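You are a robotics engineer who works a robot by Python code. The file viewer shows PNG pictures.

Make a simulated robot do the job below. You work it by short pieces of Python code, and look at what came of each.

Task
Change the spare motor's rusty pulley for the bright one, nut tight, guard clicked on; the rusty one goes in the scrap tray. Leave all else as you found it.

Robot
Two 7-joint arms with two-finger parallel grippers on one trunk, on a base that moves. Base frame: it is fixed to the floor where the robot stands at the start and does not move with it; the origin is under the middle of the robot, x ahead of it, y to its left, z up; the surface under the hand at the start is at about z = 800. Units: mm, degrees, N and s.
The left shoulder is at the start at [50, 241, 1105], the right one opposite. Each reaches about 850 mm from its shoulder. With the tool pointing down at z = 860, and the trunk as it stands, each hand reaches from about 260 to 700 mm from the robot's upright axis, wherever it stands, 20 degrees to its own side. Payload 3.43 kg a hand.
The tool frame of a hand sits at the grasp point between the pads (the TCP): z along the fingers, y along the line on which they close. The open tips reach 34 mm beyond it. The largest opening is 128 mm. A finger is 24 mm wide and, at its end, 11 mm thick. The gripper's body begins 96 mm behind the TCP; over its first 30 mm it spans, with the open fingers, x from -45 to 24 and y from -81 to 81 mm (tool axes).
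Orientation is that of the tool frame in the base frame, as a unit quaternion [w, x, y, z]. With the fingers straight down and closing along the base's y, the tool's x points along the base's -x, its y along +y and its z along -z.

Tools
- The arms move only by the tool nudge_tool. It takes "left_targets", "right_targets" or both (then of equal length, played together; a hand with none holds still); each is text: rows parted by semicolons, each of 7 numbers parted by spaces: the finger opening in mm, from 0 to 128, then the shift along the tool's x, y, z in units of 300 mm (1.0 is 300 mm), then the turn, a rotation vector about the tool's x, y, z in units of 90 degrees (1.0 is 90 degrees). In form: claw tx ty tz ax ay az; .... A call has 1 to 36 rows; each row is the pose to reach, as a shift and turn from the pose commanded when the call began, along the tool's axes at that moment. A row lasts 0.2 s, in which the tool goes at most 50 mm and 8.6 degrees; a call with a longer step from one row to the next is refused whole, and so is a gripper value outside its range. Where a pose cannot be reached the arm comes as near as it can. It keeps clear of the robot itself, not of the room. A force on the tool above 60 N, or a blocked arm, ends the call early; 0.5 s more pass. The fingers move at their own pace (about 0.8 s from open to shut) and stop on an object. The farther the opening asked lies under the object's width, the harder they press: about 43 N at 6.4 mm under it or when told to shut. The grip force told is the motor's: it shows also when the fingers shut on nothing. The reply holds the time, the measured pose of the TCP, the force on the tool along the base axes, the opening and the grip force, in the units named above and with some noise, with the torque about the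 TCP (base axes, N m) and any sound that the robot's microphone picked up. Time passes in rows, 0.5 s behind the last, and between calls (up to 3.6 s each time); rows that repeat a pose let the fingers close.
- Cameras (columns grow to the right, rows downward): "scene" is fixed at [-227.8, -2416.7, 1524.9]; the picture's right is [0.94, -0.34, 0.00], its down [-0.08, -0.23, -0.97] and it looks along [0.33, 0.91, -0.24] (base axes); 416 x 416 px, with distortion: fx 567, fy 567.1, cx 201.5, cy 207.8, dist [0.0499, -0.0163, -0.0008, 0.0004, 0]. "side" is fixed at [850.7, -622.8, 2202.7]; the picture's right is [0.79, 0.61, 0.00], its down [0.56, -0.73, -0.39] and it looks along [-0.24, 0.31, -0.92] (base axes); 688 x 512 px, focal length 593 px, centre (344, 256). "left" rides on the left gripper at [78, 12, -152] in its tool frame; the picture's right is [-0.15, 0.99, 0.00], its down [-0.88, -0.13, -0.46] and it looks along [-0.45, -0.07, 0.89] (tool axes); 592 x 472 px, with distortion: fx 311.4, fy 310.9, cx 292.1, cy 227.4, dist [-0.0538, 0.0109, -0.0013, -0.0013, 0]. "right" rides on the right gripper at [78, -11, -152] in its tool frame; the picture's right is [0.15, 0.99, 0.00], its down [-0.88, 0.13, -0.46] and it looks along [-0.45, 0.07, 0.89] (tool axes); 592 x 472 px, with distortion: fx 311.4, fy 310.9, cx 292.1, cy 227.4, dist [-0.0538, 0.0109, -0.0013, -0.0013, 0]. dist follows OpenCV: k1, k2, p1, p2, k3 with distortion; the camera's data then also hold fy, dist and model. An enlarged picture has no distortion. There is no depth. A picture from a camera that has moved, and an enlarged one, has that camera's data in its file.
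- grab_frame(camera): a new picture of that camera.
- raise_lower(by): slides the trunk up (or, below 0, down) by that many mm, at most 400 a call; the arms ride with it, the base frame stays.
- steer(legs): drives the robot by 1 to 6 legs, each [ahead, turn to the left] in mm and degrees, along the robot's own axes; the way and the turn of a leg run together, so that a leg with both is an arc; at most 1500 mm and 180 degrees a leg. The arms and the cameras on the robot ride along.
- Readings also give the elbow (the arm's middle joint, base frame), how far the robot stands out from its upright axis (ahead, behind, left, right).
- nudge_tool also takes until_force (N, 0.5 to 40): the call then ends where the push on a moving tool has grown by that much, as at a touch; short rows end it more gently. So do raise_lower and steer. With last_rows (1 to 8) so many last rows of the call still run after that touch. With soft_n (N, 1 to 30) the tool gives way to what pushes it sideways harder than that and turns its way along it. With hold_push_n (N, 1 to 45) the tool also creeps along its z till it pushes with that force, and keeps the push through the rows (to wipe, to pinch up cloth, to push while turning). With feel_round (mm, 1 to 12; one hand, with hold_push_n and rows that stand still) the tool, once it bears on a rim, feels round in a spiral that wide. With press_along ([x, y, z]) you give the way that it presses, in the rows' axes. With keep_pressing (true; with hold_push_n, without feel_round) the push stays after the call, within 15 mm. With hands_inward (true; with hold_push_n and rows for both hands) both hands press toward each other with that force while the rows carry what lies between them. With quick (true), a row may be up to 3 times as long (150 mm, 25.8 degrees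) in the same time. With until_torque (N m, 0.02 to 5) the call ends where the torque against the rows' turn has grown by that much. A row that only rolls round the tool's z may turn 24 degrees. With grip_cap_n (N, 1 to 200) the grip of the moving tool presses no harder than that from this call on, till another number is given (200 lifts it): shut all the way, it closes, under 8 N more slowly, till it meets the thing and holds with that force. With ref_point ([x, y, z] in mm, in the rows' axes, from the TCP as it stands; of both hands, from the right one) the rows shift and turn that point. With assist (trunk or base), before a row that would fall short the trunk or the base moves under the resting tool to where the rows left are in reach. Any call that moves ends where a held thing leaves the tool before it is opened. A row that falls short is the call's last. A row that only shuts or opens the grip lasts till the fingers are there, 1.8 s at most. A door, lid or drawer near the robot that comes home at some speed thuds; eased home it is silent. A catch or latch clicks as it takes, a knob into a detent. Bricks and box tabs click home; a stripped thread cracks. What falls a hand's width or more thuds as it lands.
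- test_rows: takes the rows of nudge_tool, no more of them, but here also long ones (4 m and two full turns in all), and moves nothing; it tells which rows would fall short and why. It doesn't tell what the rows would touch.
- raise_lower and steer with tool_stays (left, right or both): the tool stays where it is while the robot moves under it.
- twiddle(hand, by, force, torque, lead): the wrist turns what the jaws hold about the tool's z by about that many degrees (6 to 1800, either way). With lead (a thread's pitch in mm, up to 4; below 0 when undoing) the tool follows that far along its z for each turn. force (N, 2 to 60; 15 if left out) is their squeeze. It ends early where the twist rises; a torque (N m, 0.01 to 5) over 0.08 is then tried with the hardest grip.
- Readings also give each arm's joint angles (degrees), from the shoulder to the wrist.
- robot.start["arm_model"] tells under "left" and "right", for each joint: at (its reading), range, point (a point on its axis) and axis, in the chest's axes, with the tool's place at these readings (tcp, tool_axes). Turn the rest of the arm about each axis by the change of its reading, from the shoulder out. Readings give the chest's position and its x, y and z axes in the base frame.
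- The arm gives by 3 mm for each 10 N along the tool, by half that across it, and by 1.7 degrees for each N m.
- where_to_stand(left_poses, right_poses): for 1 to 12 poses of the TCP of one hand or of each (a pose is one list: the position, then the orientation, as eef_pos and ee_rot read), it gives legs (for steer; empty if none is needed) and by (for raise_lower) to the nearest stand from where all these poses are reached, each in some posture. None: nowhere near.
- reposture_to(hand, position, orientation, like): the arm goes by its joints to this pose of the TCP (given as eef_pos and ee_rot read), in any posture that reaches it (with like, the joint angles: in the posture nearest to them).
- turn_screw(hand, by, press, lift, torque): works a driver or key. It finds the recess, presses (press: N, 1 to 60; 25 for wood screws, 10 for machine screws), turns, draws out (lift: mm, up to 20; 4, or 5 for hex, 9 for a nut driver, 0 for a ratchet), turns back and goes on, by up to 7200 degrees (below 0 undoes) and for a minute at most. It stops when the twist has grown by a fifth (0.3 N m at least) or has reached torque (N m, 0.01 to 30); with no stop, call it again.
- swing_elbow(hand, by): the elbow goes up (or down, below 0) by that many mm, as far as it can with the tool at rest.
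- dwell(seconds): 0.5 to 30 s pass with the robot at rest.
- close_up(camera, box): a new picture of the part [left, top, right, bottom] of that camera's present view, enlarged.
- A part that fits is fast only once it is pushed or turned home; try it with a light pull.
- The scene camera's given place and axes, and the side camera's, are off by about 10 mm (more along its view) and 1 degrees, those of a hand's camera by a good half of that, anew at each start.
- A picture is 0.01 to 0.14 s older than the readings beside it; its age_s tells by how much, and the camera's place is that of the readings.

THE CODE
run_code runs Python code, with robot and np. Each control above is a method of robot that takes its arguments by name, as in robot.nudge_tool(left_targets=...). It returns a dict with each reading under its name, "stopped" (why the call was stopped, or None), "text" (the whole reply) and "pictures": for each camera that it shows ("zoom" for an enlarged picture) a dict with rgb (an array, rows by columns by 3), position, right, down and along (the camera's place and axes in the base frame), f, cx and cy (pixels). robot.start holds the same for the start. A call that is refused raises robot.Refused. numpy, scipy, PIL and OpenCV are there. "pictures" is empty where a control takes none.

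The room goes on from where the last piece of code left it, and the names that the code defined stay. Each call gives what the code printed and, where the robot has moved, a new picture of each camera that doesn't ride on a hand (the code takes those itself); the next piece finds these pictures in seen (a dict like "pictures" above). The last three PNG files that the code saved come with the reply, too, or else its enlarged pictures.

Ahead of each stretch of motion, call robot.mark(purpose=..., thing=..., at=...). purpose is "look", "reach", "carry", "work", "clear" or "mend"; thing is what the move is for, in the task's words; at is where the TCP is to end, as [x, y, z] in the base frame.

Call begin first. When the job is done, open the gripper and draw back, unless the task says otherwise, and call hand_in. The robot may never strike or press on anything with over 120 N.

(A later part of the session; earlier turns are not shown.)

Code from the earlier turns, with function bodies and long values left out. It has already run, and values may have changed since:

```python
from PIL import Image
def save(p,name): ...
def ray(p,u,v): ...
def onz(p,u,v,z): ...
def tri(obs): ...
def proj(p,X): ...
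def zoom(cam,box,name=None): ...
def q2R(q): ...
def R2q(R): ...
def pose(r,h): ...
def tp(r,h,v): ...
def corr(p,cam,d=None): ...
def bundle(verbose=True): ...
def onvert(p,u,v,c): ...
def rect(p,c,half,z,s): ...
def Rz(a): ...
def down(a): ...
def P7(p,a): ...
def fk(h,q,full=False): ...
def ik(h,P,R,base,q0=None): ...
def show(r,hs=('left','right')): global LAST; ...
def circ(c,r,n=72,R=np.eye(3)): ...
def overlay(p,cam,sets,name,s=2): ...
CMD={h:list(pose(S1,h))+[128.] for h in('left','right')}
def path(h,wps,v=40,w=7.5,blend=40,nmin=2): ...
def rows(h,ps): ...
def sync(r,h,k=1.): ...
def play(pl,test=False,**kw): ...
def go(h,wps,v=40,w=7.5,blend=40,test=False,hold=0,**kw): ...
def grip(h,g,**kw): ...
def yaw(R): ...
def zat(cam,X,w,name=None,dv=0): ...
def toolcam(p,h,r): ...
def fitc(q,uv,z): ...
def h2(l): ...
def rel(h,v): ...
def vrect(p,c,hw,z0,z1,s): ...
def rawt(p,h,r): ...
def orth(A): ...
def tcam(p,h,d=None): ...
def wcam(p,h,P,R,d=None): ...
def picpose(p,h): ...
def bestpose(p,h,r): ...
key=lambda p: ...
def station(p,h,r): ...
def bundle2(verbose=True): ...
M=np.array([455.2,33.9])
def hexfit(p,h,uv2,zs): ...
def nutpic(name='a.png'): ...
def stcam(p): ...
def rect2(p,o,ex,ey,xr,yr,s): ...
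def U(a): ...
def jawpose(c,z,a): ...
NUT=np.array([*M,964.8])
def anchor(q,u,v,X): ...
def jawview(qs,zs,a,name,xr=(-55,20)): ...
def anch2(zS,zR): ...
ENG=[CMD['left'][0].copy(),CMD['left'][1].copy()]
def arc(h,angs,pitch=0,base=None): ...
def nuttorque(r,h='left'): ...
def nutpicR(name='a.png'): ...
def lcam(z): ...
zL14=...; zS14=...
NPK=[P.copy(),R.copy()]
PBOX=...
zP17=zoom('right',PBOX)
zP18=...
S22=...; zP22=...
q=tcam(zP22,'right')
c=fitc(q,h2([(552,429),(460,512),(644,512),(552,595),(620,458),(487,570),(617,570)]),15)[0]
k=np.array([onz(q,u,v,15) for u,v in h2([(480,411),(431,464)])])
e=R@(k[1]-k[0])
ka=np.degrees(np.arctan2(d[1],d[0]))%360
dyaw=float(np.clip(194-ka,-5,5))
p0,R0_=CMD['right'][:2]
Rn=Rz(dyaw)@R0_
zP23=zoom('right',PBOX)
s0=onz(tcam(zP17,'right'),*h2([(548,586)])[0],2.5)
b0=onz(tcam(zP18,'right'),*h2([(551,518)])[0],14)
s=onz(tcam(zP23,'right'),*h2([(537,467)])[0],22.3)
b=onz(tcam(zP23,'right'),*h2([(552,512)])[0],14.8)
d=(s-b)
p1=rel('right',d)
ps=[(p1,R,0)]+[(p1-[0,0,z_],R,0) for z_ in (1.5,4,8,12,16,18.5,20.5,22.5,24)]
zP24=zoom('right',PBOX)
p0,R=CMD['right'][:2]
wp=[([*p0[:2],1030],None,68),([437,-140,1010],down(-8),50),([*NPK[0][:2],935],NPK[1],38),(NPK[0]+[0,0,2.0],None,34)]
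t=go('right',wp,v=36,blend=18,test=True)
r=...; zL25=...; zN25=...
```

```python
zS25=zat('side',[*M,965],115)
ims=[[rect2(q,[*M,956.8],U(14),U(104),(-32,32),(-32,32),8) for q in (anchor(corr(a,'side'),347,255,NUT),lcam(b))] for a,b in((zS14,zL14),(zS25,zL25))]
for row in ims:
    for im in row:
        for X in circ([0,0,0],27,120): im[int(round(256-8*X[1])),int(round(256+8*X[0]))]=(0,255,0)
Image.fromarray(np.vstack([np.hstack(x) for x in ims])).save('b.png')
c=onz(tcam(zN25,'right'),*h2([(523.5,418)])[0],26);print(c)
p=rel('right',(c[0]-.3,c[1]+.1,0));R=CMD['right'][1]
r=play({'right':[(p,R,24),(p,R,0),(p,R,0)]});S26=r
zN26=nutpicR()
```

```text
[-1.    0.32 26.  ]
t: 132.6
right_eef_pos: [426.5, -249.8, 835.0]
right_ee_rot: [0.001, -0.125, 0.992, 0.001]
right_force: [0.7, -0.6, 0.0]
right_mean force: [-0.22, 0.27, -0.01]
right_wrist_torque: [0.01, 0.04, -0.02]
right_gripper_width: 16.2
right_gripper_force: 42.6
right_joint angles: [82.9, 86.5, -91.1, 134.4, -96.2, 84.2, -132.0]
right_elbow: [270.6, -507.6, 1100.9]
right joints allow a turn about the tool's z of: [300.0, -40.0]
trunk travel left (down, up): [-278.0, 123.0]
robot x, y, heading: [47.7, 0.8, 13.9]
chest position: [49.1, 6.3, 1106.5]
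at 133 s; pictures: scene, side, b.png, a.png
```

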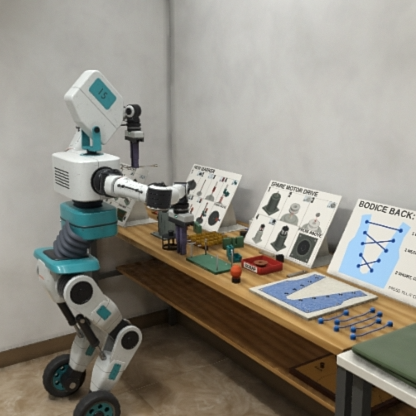

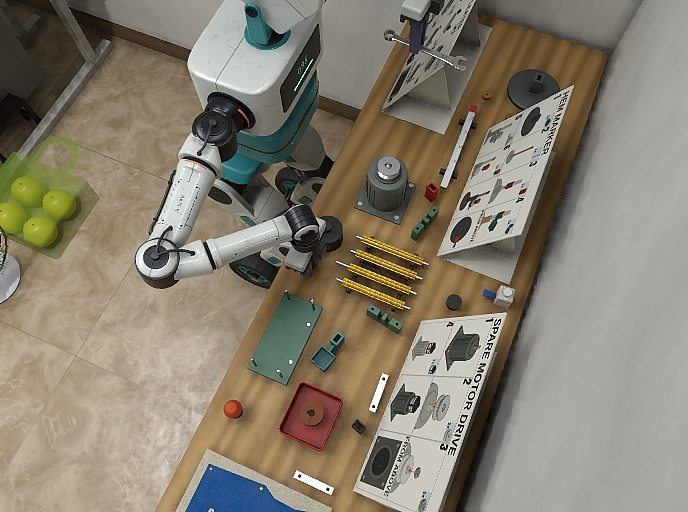

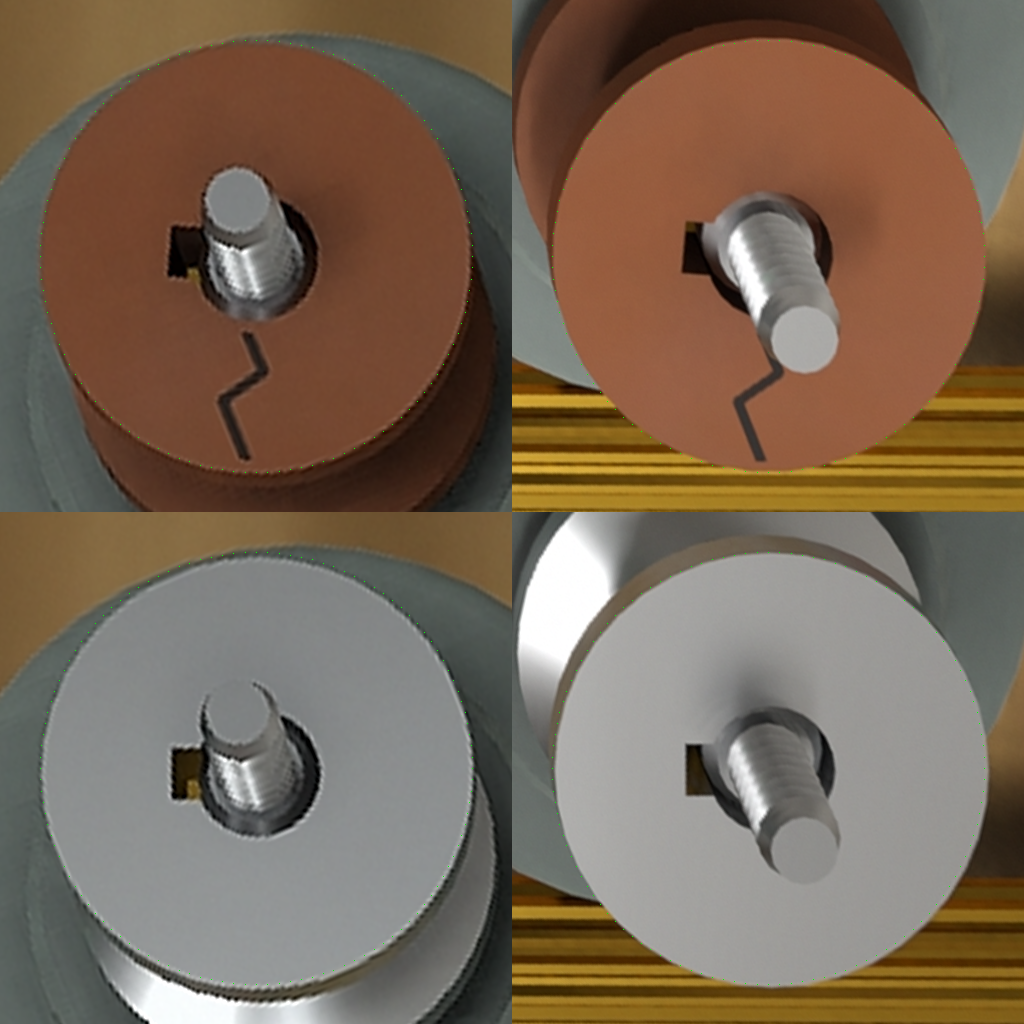

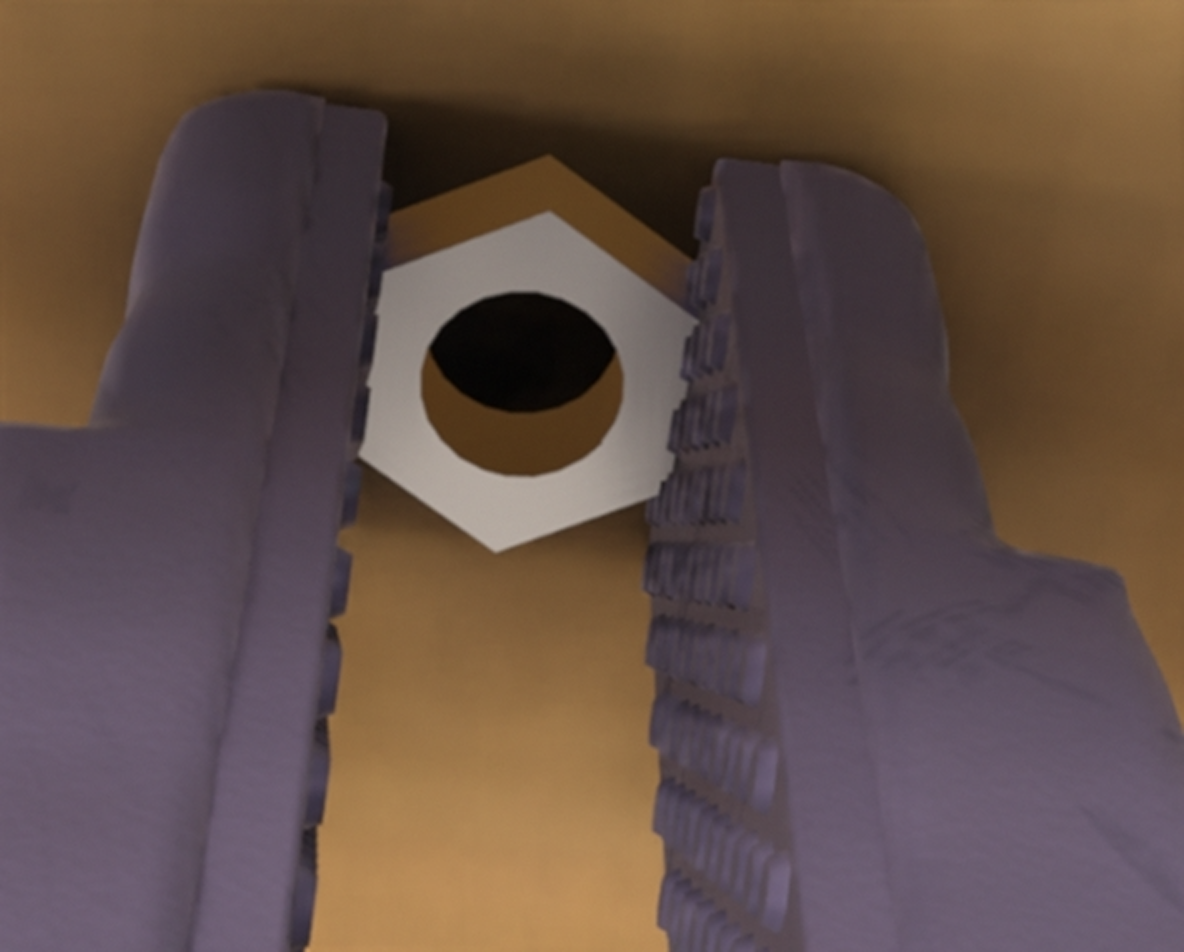

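```python
P,R=bestpose(zN26,'right',S26);CMD['right'][0]=P
Rn=down(60);tgt=np.array([455.3,34.2,1007])-Rn@[.7,0,0]
wp=[([*P[:2],935],None,None),([440,-110,1028],down(45),None),([*tgt[:2],1028],Rn,None),(tgt,None,None)]
t=go('right',wp,v=36,blend=16,test=True)
if 'every row' in t['text']:
    robot.mark(purpose='carry',thing='nut',at=[*tgt[:2],996])
    r=go('right',wp,v=36,blend=16);S27=r
    zN27=nutpicR();zL27=zat('left',[*M,965],99,'b.png');zS27=zat('side',[*M,965],115,'c.png');print(bestpose(zN27,'right',r)[0],tgt)
```

```text
15 rows: every row is in reach
t: 136.0
right_eef_pos: [456.8, 35.6, 1004.9]
right_ee_rot: [-0.002, -0.498, 0.867, 0.0]
right_force: [0.1, 0.3, 0.2]
right_wrist_torque: [0.03, 0.03, 0.01]
right_gripper_width: 16.2
right_gripper_force: 43.0
right_joint angles: [103.0, 25.2, -80.4, 102.5, -74.9, 101.9, -145.9]
right_elbow: [456.7, -257.8, 1175.5]
right joints allow a turn about the tool's z of: [350.0, -20.0]
trunk travel left (down, up): [-278.0, 123.0]
robot x, y, heading: [47.7, 0.8, 13.9]
chest position: [49.1, 6.3, 1106.1]
[ 456.47   36.17 1004.97] [ 455.65   34.81 1007.  ]
at 136 s; pictures: scene, side, a.png, b.png, c.png
```

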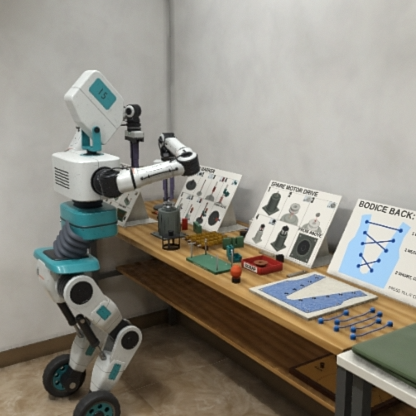

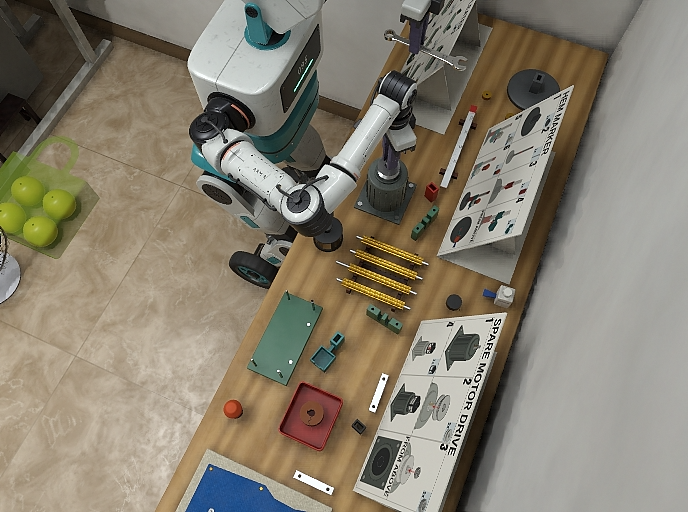

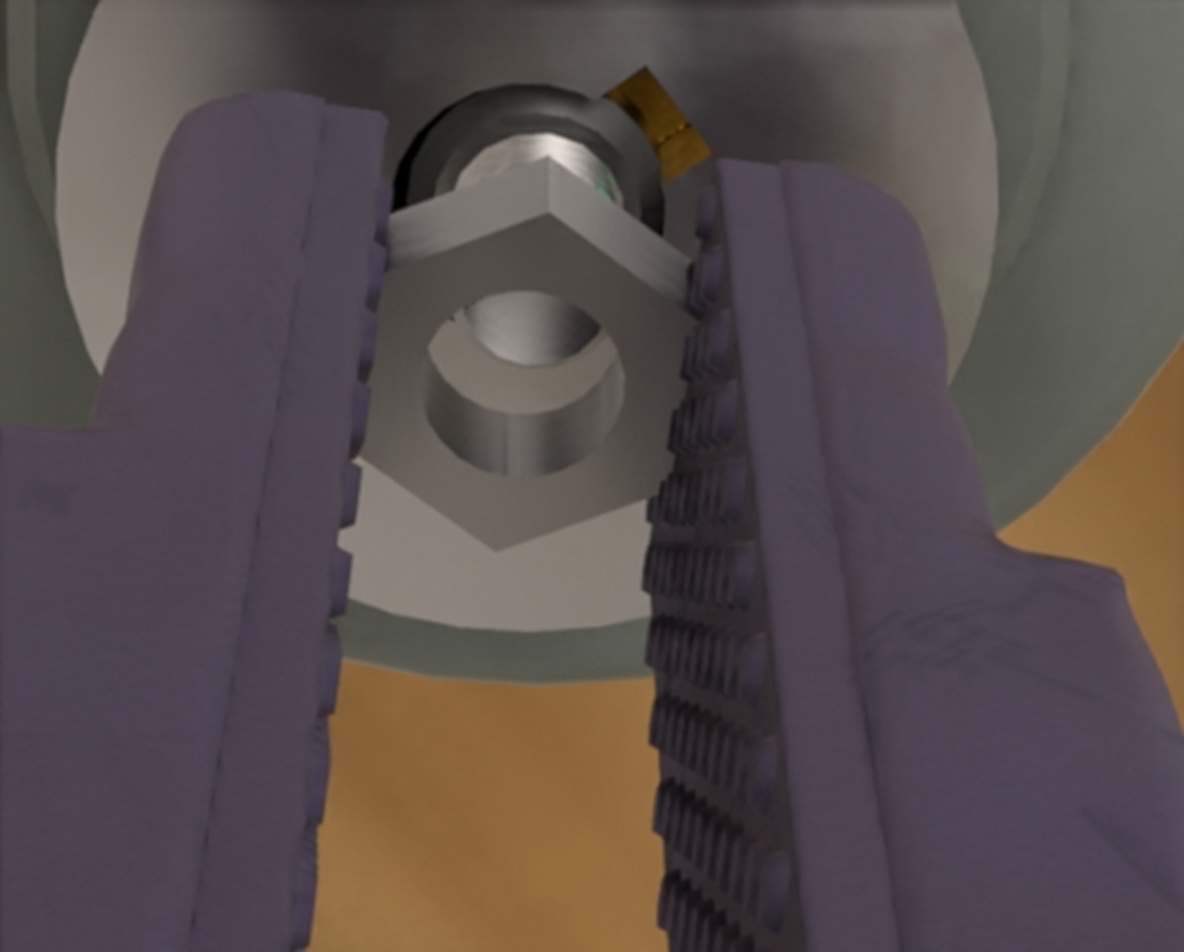

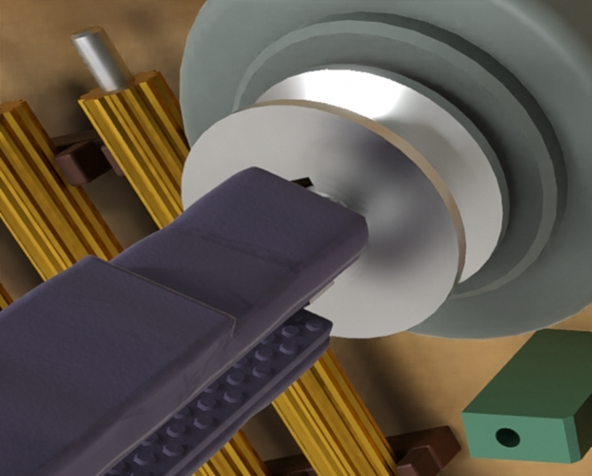

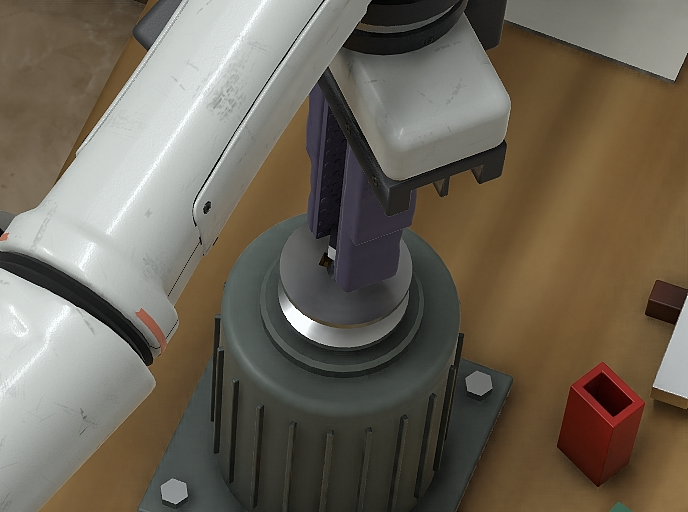

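```python
q=tcam(zN27,'right')
print('old',fitc(q,h2([(451,345),(600,345),(525,408),(475,391),(577,391)]),34.0),onz(q,*h2([(521,391)])[0],26))
s=fitc(q,h2([(461,310),(534,366),(484,348),(585,349),(601,328)]),36.8);n=onz(q,*h2([(523,384)])[0],26);print('now',s,n)
d=np.array([s[0][0]-n[0],s[0][1]-n[1],0.]);print(d)
P,R=bestpose(zN27,'right',S27);CMD['right'][0]=P
p1=rel('right',d+[0,0,.8]);R=CMD['right'][1]
ps=[(p1,R,0)]+[(p1-[0,0,z_],R,0) for z_ in np.arange(1.3,13,1.3)]
r=play({'right':ps},until_force=3.5);S28=r
zN28=nutpicR();zL28=zat('left',[*M,965],99,'b.png')
```

```text
old (array([-0.03,  0.25,  4.05]), np.float64(0.029342922286770448)) [ 0.51 -0.02 26.  ]
now (array([1.36, 0.53, 4.08]), np.float64(0.020329854675617084)) [ 0.92  0.03 26.  ]
[0.44 0.5  0.  ]
t: 138.6
right_eef_pos: [455.4, 35.4, 996.1]
right_ee_rot: [-0.002, -0.498, 0.867, 0.0]
right_force: [-0.1, -0.3, 0.1]
right_wrist_torque: [-0.03, -0.02, 0.02]
right_gripper_width: 16.2
right_gripper_force: 42.6
right_joint angles: [102.0, 25.5, -80.9, 103.4, -75.8, 101.2, -145.5]
right_elbow: [457.0, -257.5, 1168.7]
right joints allow a turn about the tool's z of: [350.0, -20.0]
trunk travel left (down, up): [-277.0, 124.0]
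robot x, y, heading: [47.7, 0.8, 13.9]
chest position: [49.1, 6.3, 1106.1]
stopped in row 10 (right hand): the force on the tool changed by as much as was asked; the commanded pose now lies on the row's line, as far along as the tool got
at 139 s; pictures: scene, side, a.png, b.png
```

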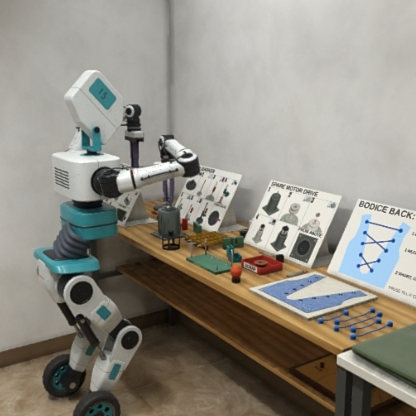

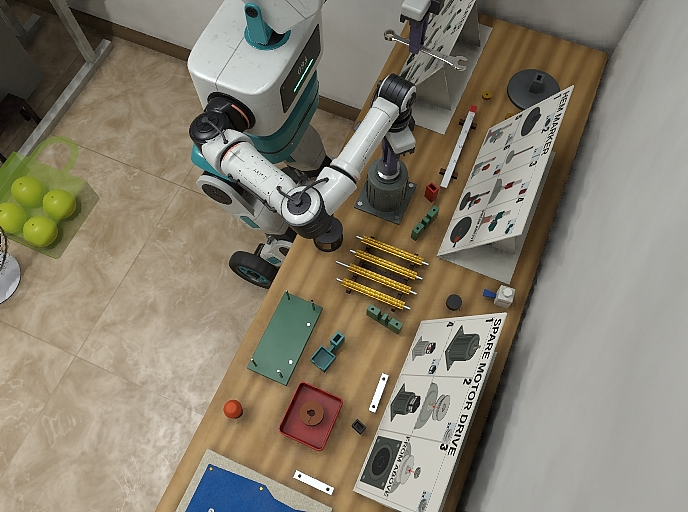

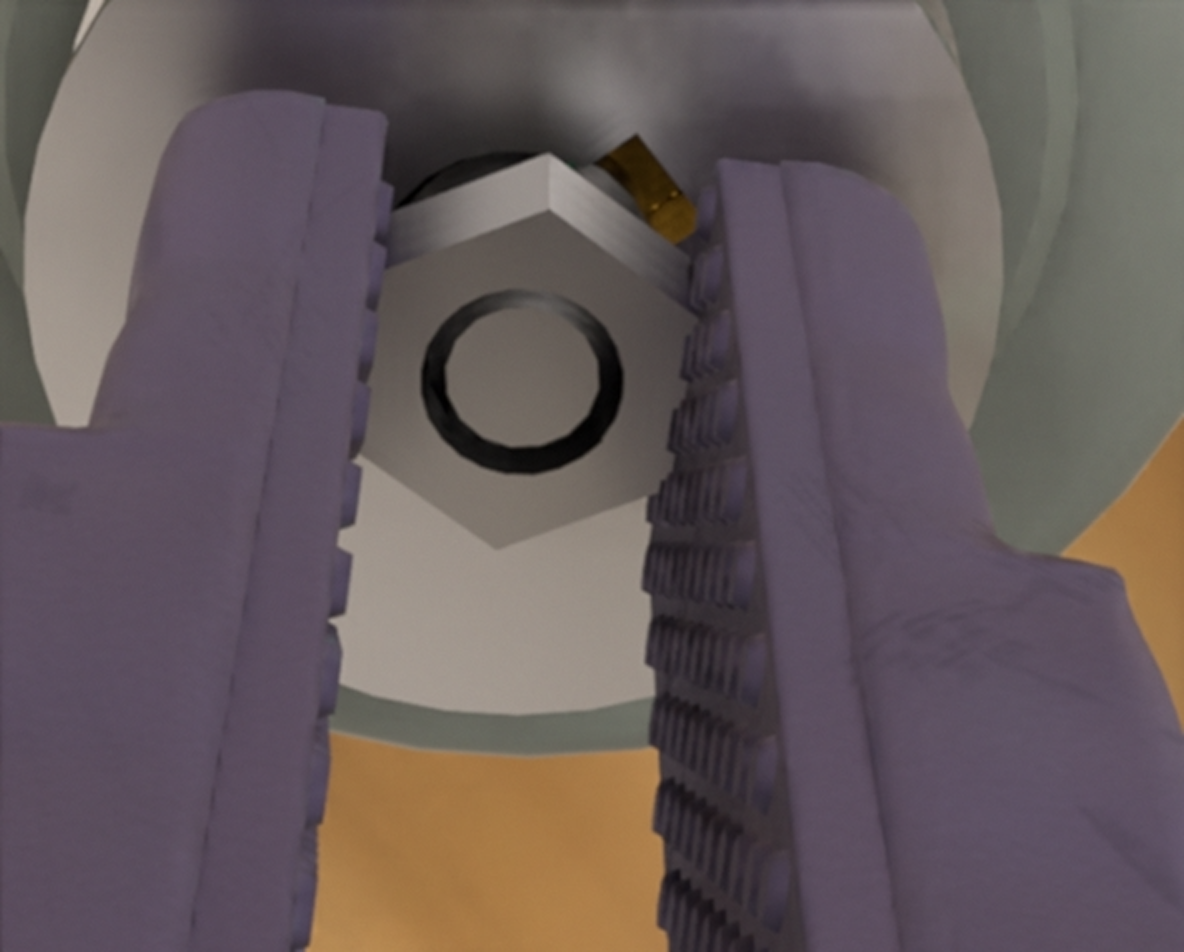

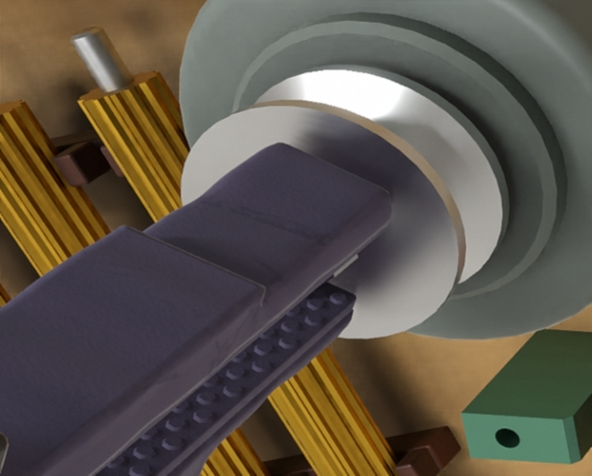

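```python
robot.mark(purpose='work',thing='nut',at=[455.3,34.3,991.5])
r=robot.twiddle(hand='right',by=720,force=15,lead=1.5);show(r,('right',));sync(r,'right');S29=r
zN29=nutpicR();zL29=zat('left',[*M,965],99,'b.png')
```

```text
t: 164.4
right_eef_pos: [454.4, 32.3, 993.4]
right_ee_rot: [0.002, 0.869, 0.494, -0.004]
right_force: [0.3, -0.7, 0.2]
right_mean force: [-0.33, -0.16, -0.57]
right_wrist_torque: [-0.02, 0.01, 0.0]
right_gripper_width: 26.5
right_gripper_force: 0.0
right_joint angles: [100.9, 25.4, -80.1, 103.6, -76.5, 102.0, 35.3]
right_elbow: [458.0, -259.9, 1164.1]
trunk travel left (down, up): [-277.0, 124.0]
robot x, y, heading: [47.7, 0.8, 13.9]
chest position: [49.2, 6.3, 1106.1]
fingers rolled: 720.0
strokes: 5
at 164 s; pictures: scene, side, a.png, b.png
```

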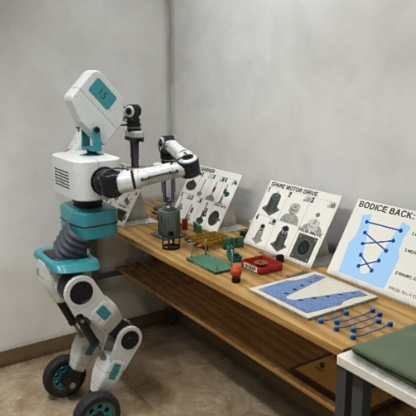

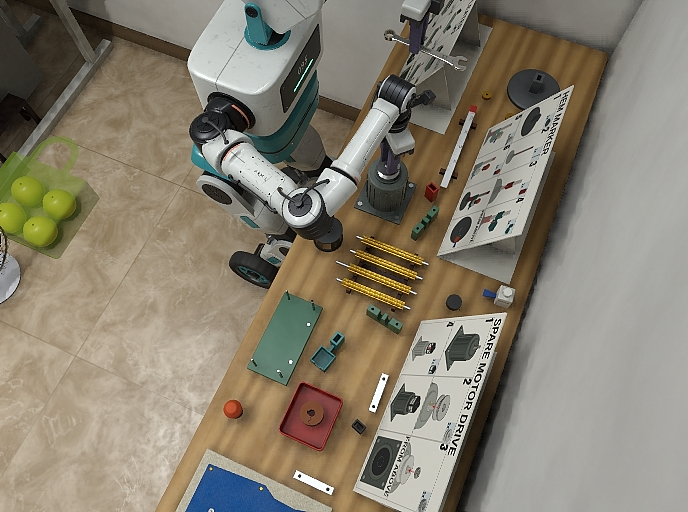

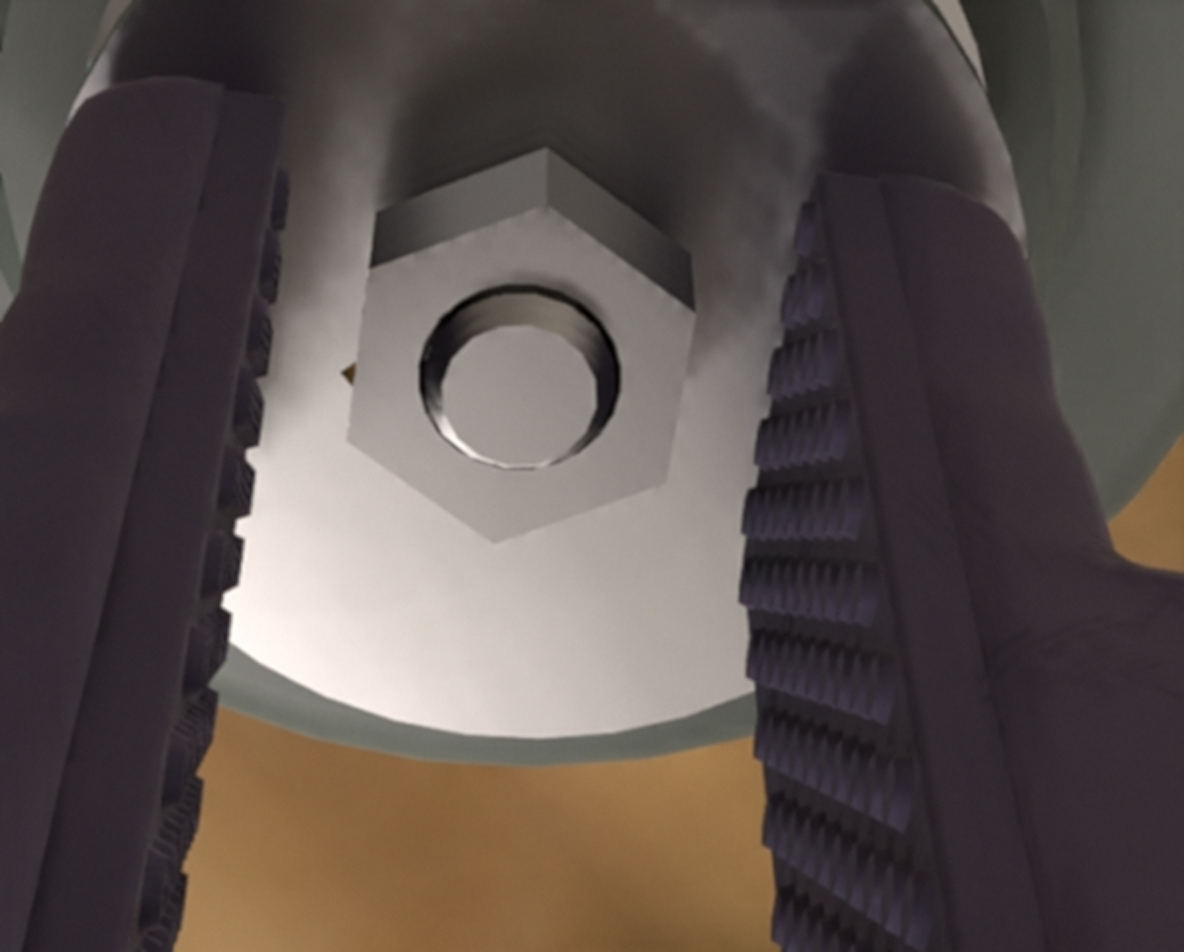

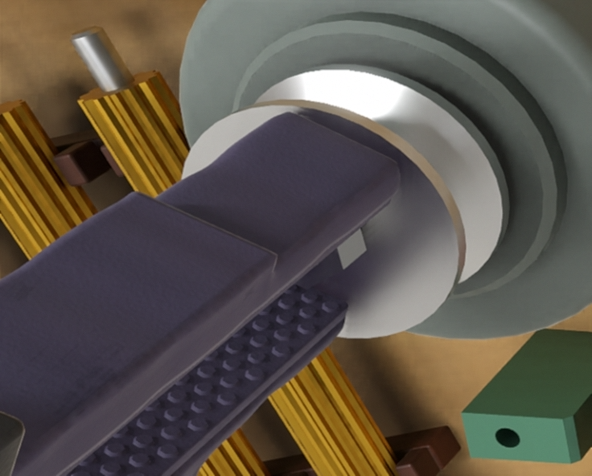

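```python
r=robot.twiddle(hand='right',by=720,force=15,lead=1.5);show(r,('right',));sync(r,'right');S30=r
zN30=nutpicR();zL30=zat('left',[*M,965],99,'b.png');print(yaw(pose(r,'right')[1]))
```

```text
t: 199.7
right_eef_pos: [455.9, 33.9, 990.9]
right_ee_rot: [-0.003, -0.117, 0.993, -0.001]
right_force: [0.1, -0.1, -0.1]
right_mean force: [-0.04, 0.5, 0.65]
right_wrist_torque: [0.0, -0.04, 0.0]
right_gripper_width: 47.5
right_gripper_force: 0.1
right_joint angles: [93.8, 23.9, -72.1, 103.5, -81.3, 108.1, -97.7]
right_elbow: [462.5, -246.8, 1133.6]
trunk travel left (down, up): [-277.0, 124.0]
robot x, y, heading: [47.7, 0.8, 13.9]
chest position: [49.1, 6.3, 1106.3]
fingers rolled: 348.0
strokes: 7
stopped: it turns too hard, or the strokes slip, at about 0.50 N m
13.439987661306748
at 200 s; pictures: scene, side, a.png, b.png
```

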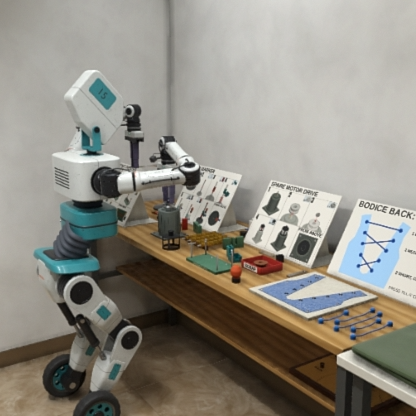

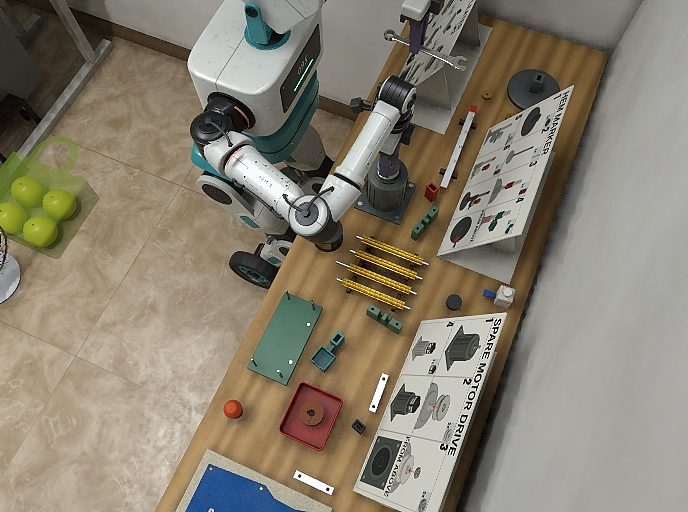

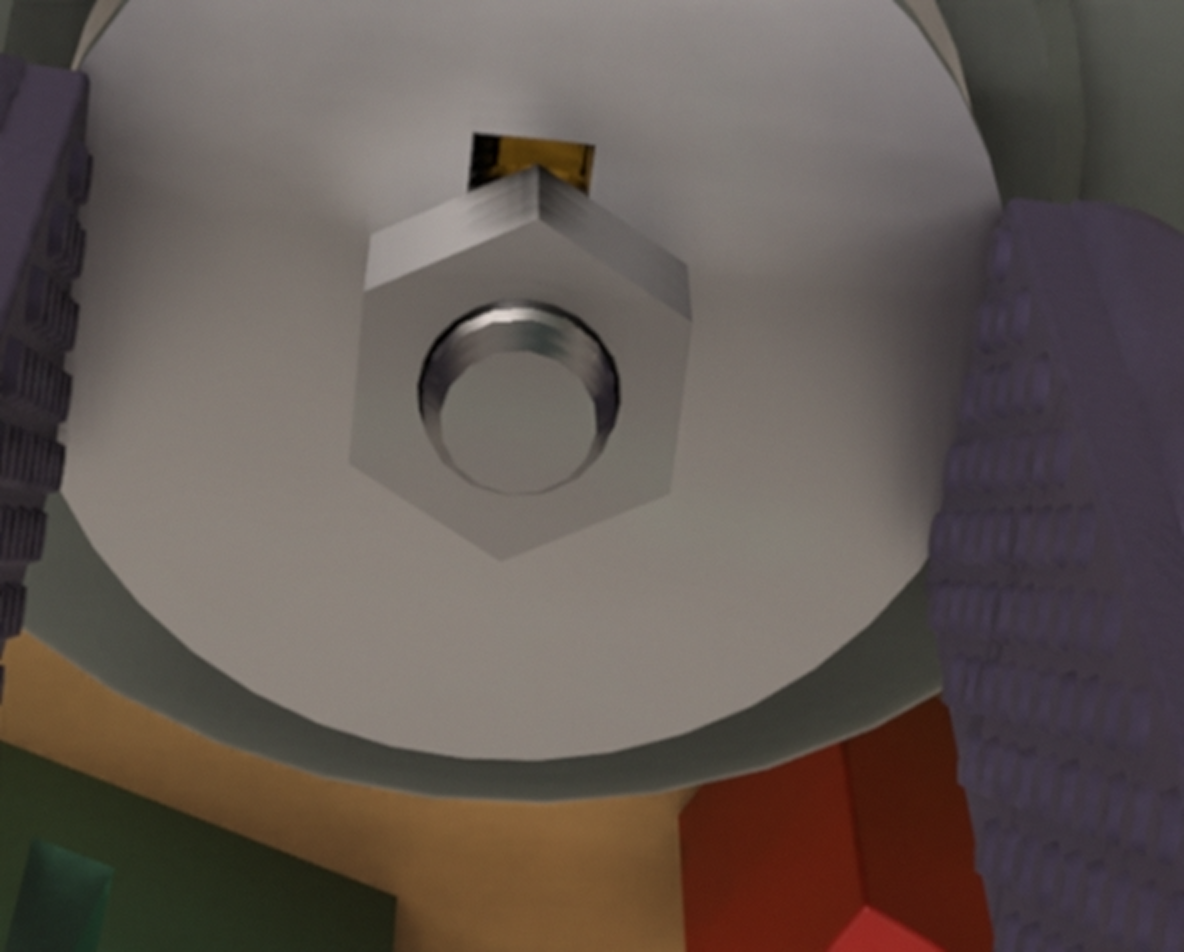

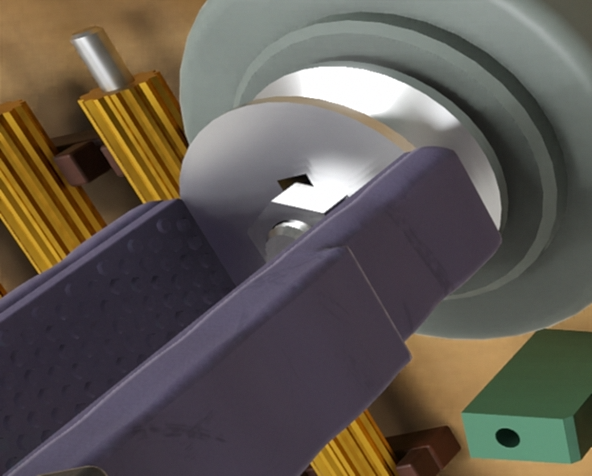

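```python
uv=[(539,219),(692,322),(670,494),(501,561),(349,464),(365,292)]
X=np.array([onz(tcam(zN30,'right'),u,v,26) for u,v in h2(uv)]);c=X.mean(0)
P,R=bestpose(zN30,'right',S30)
na=yaw(R)-np.degrees(np.angle(np.sum(((X-c)[:,0]+1j*(X-c)[:,1])**6)))/6;JA=na-60;print(na,c)
CMD['right']=[P,R,47.5]
Pl,Rl=bestpose(zL30,'left',S30);print(Pl,CMD['left'][0],yaw(Rl));CMD['left'][0],CMD['left'][1]=Pl,Rl
E2=arc('left',[JA+46.2],base=ENG)[0]
Pe=E2[0]-25*U(JA)+[0,0,5];print(Pe,yaw(E2[1]))
pr=path('right',[(P+[0,0,38],None,50),([435,-90,1025],None,64),([415,-200,1010],down(14),76)],v=34,blend=18)
pl=path('left',[([360,200,1115],down(-12),None),([Pe[0]-4,Pe[1]+4,1030],down(-52),None),(Pe,E2[1],None)],v=28,w=7,blend=22)
pl=[tuple(CMD['left'])]*5+pl
t=play({'left':pl,'right':pr},test=True)
if 'every row' in t['text']:
    robot.mark(purpose='carry',thing='spanner',at=Pe.tolist())
    r=play({'left':pl,'right':pr});S31=r
    zS31=zat('side',[*M,965],115,'c.png');zR31=zat('right',[445,45,965],130,'b.png')
    zSp3=zoom('left',[150,0,450,240],'a.png')
```

```text
15.713861775038191 [ 0.33 -0.08 26.  ]
[ 355.51  269.52 1121.15] [ 354.89  269.48 1120.53] 9.677059708202291
[373.73 149.78 995.84] -58.77843049858131
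18 rows: every row is in reach
t: 203.8
left_eef_pos: [374.0, 149.2, 993.9]
left_ee_rot: [0.0, 0.49, 0.872, 0.002]
left_force: [-0.5, 0.1, -1.5]
left_wrist_torque: [0.03, 0.03, 0.03]
left_gripper_width: 16.6
left_gripper_force: 42.9
left_joint angles: [113.3, 26.0, -91.0, 113.1, 112.7, -90.5, 14.1]
left_elbow: [265.7, 429.8, 1220.3]
right_eef_pos: [414.0, -199.4, 1009.7]
right_ee_rot: [-0.001, -0.12, 0.993, 0.002]
right_force: [0.4, -0.2, 0.8]
right_wrist_torque: [0.01, -0.02, 0.01]
right_gripper_width: 76.4
right_gripper_force: 0.1
right_joint angles: [108.6, 72.4, -78.9, 130.4, -65.9, 107.6, -117.4]
right_elbow: [332.3, -470.6, 1146.7]
left joints allow a turn about the tool's z of: [190.0, -200.0]
right joints allow a turn about the tool's z of: [290.0, -50.0]
trunk travel left (down, up): [-277.0, 124.0]
robot x, y, heading: [47.7, 0.8, 13.9]
chest position: [49.9, 7.6, 1107.3]
at 204 s; pictures: scene, side, c.png, b.png, a.png
```

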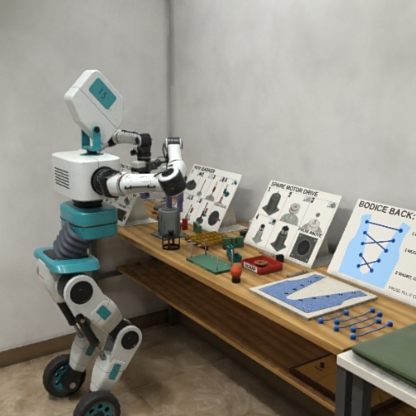

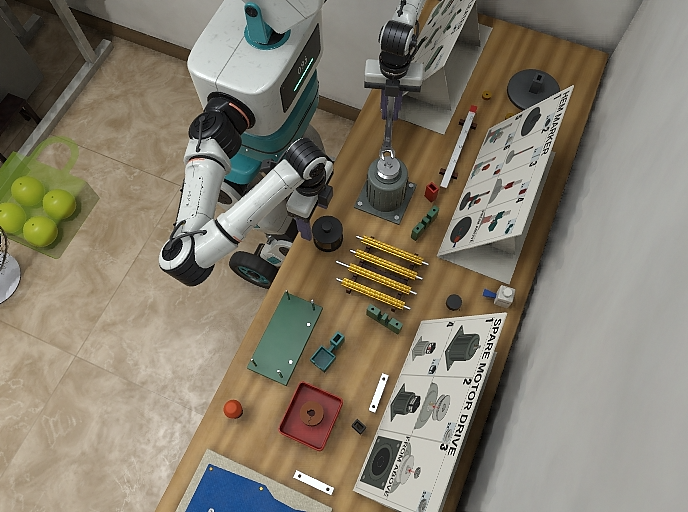

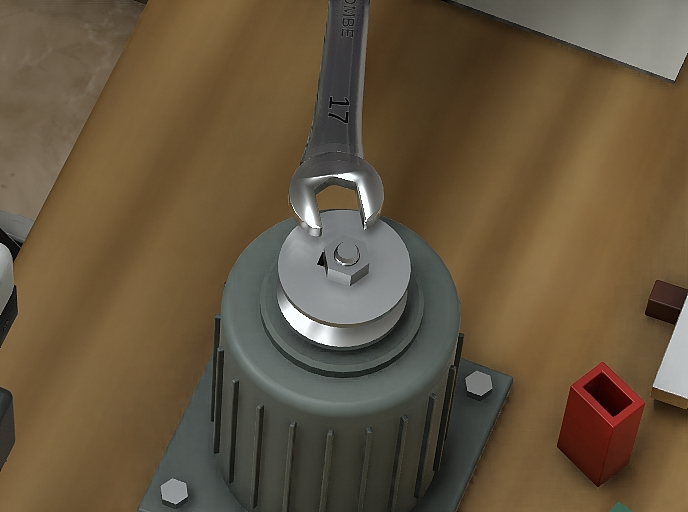

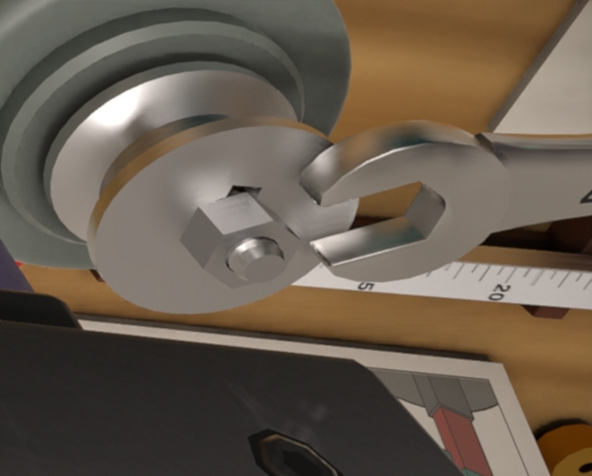

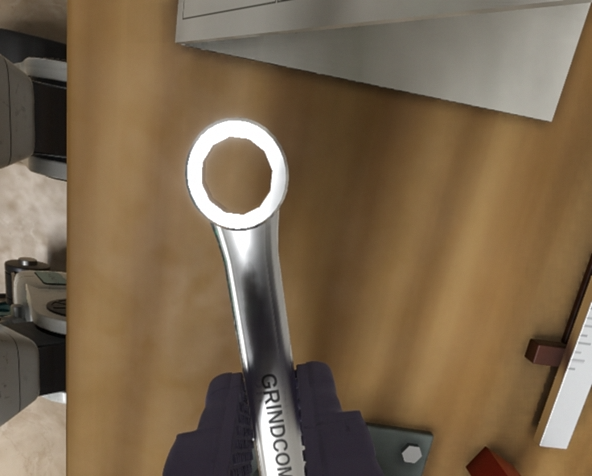

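```python
RP31=bestpose(zR31,'right',S31)
def anch3(zS,zR,uv=(252.5,258.5)): return [anchor(corr(zS,'side'),347,255.3,NUT),anchor(wcam(zR,'right',*RP31),*uv,NUT)]
qs=anch3(zS31,zR31);jawview(qs,[964.8],JA,'a.png')
for a,b in [((314,193),(420,181)),((356,183),(426,240))]:
    X,e=tri([(qs[0],*a),(qs[1],*b)]);X=X-NUT;print(X@U(JA),X@U(JA+90),X[2],e)
Image.open('a.png').resize((1800,528),Image.BICUBIC).save('a.png')
```

```text
-32.52680324719264 -8.159316225203824 -0.8059672698157101 [0.79 0.79]
-33.534776098438925 9.498111193165071 -0.34168988201622597 [0.03 0.03]
at 204 s; pictures: a.png
```

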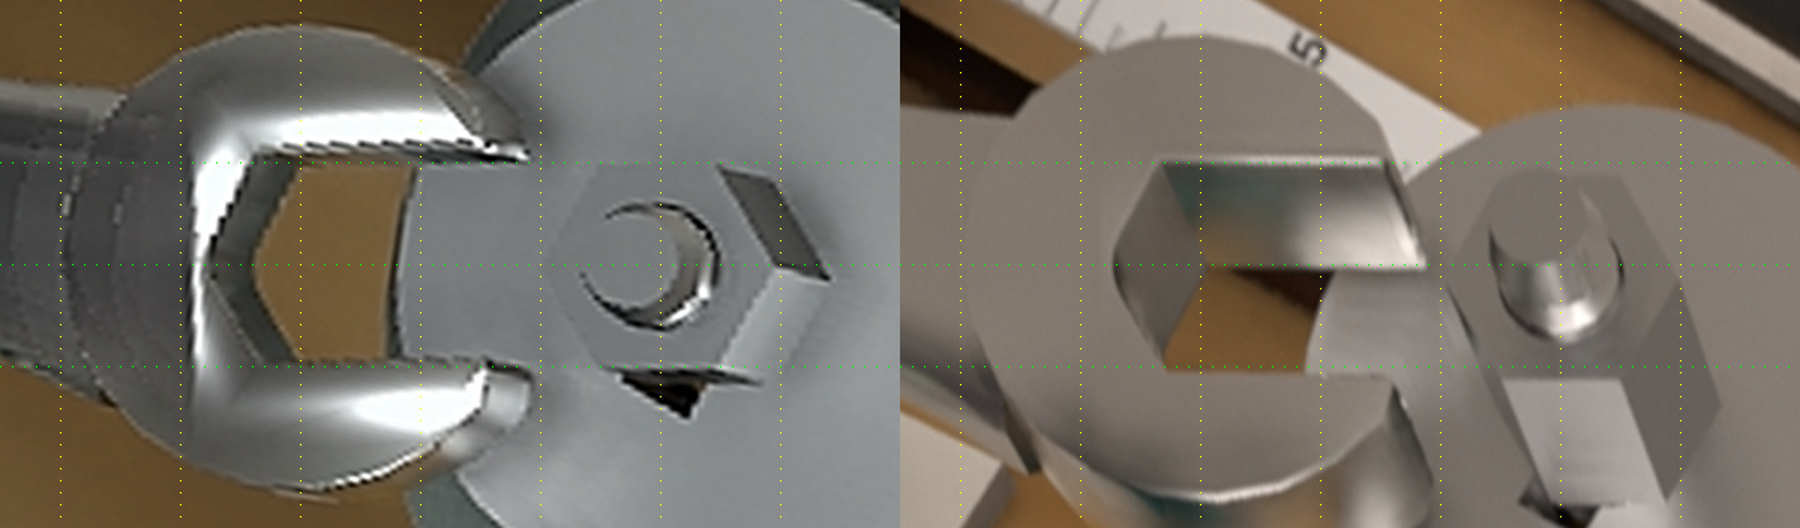

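```python
p0,R0_=CMD['left'][:2]
p1=p0-0.8*U(JA+90)+3*U(JA);p2=p1+24.5*U(JA)
robot.mark(purpose='work',thing='nut',at=p2.tolist())
r=go('left',[(p1,None,None),(p2,None,None)],v=4,blend=2,until_force=6);S32=r
zS32=zat('side',[*M,965],115);zR32=zat('right',[445,45,965],130,'b.png')
jawview(anch3(zS32,zR32),[964.8],JA,'a.png');Image.open('a.png').resize((1800,528),Image.BICUBIC).save('a.png')
```

```text
t: 206.1
left_eef_pos: [391.9, 132.0, 994.8]
left_ee_rot: [-0.001, 0.49, 0.872, 0.002]
left_force: [-2.7, 2.6, -0.3]
left_wrist_torque: [0.05, 0.07, -0.07]
left_gripper_width: 16.6
left_gripper_force: 43.0
left_joint angles: [112.5, 21.1, -91.1, 107.5, 112.0, -90.8, 13.3]
left_elbow: [282.1, 410.5, 1218.2]
left joints allow a turn about the tool's z of: [190.0, -190.0]
trunk travel left (down, up): [-277.0, 124.0]
robot x, y, heading: [47.6, 0.8, 13.9]
chest position: [49.6, 8.0, 1107.3]
at 206 s; pictures: scene, side, b.png, a.png
```

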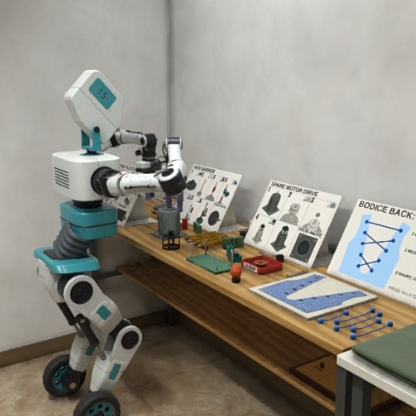

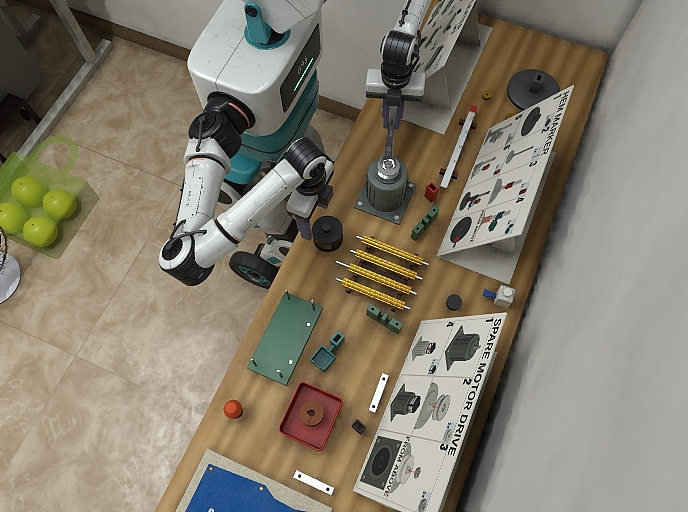

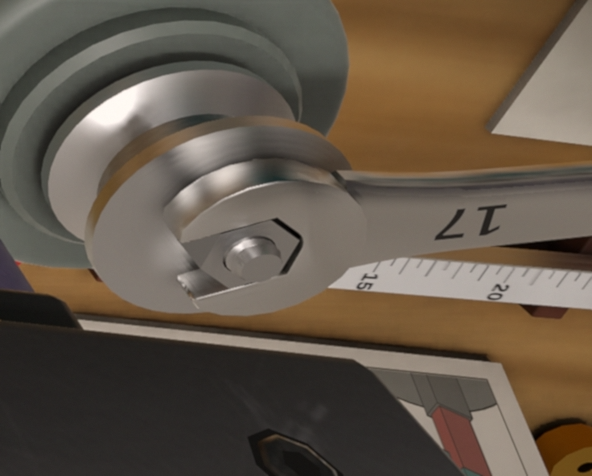

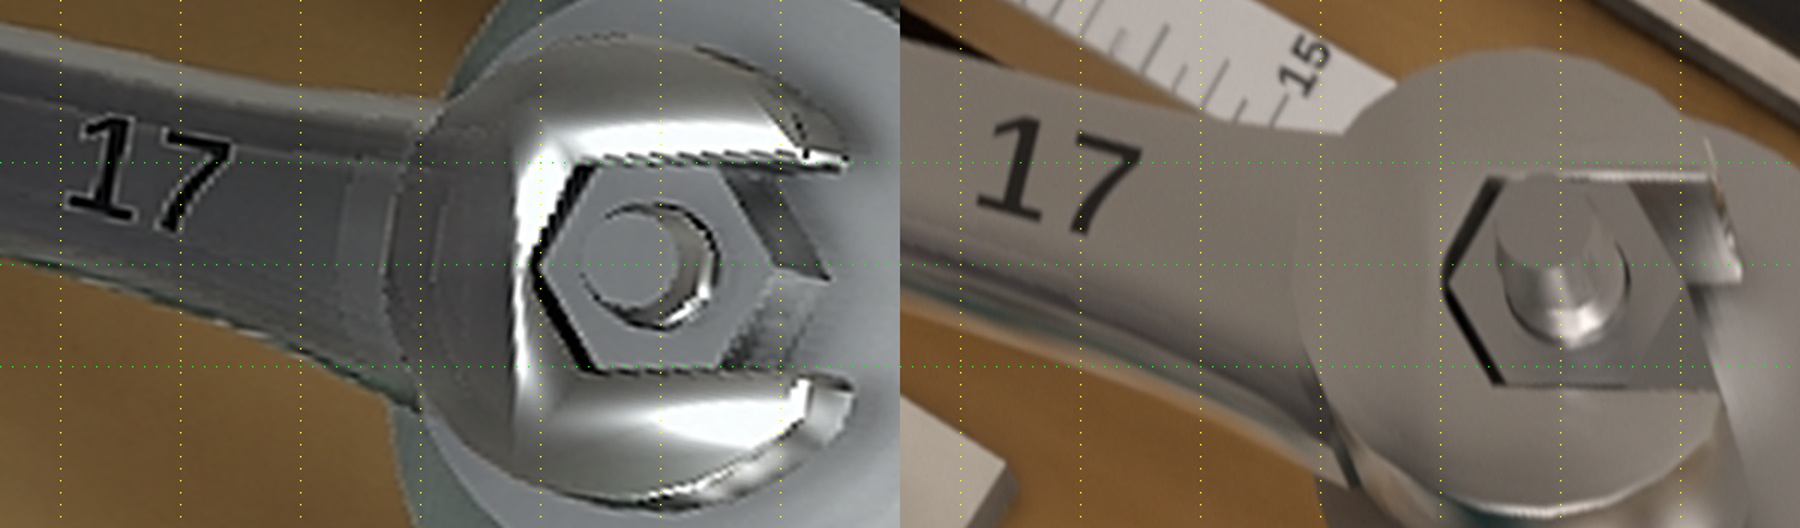

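```python
ENG2=[CMD['left'][0]-0.3*U(JA),CMD['left'][1].copy()];print(ENG2[1].T@(NUT-ENG2[0]))
r=play({'left':arc('left',[-1.5,-4,-7,-10,-13,-16,-18.5,-20],pitch=1.5,base=ENG2)},until_force=18);nuttorque(r)
zS33=zat('side',[*M,965],115);zR33=zat('right',[445,45,965],130)
jawview(anch3(zS33,zR33),[964.8],JA-15,'a.png');Image.open('a.png').resize((1800,528),Image.BICUBIC).save('a.png')
```

```text
[-114.58    3.44   30.35]
t: 208.3
left_eef_pos: [427.7, 145.7, 994.5]
left_ee_rot: [-0.002, 0.63, 0.776, -0.001]
left_force: [-7.2, -0.3, -2.2]
left_wrist_torque: [0.14, 0.11, 0.43]
left_gripper_width: 16.5
left_gripper_force: 42.9
left_joint angles: [109.8, 21.1, -90.5, 100.3, 109.6, -93.3, -12.5]
left_elbow: [287.3, 408.3, 1207.0]
left joints allow a turn about the tool's z of: [160.0, -220.0]
trunk travel left (down, up): [-277.0, 124.0]
robot x, y, heading: [47.6, 0.8, 13.9]
chest position: [49.5, 7.6, 1107.0]
>> torque on tool about shaft 1.24 Nm, yaw -78.1, handle bearing -76.2
at 208 s; pictures: scene, side, a.png
```

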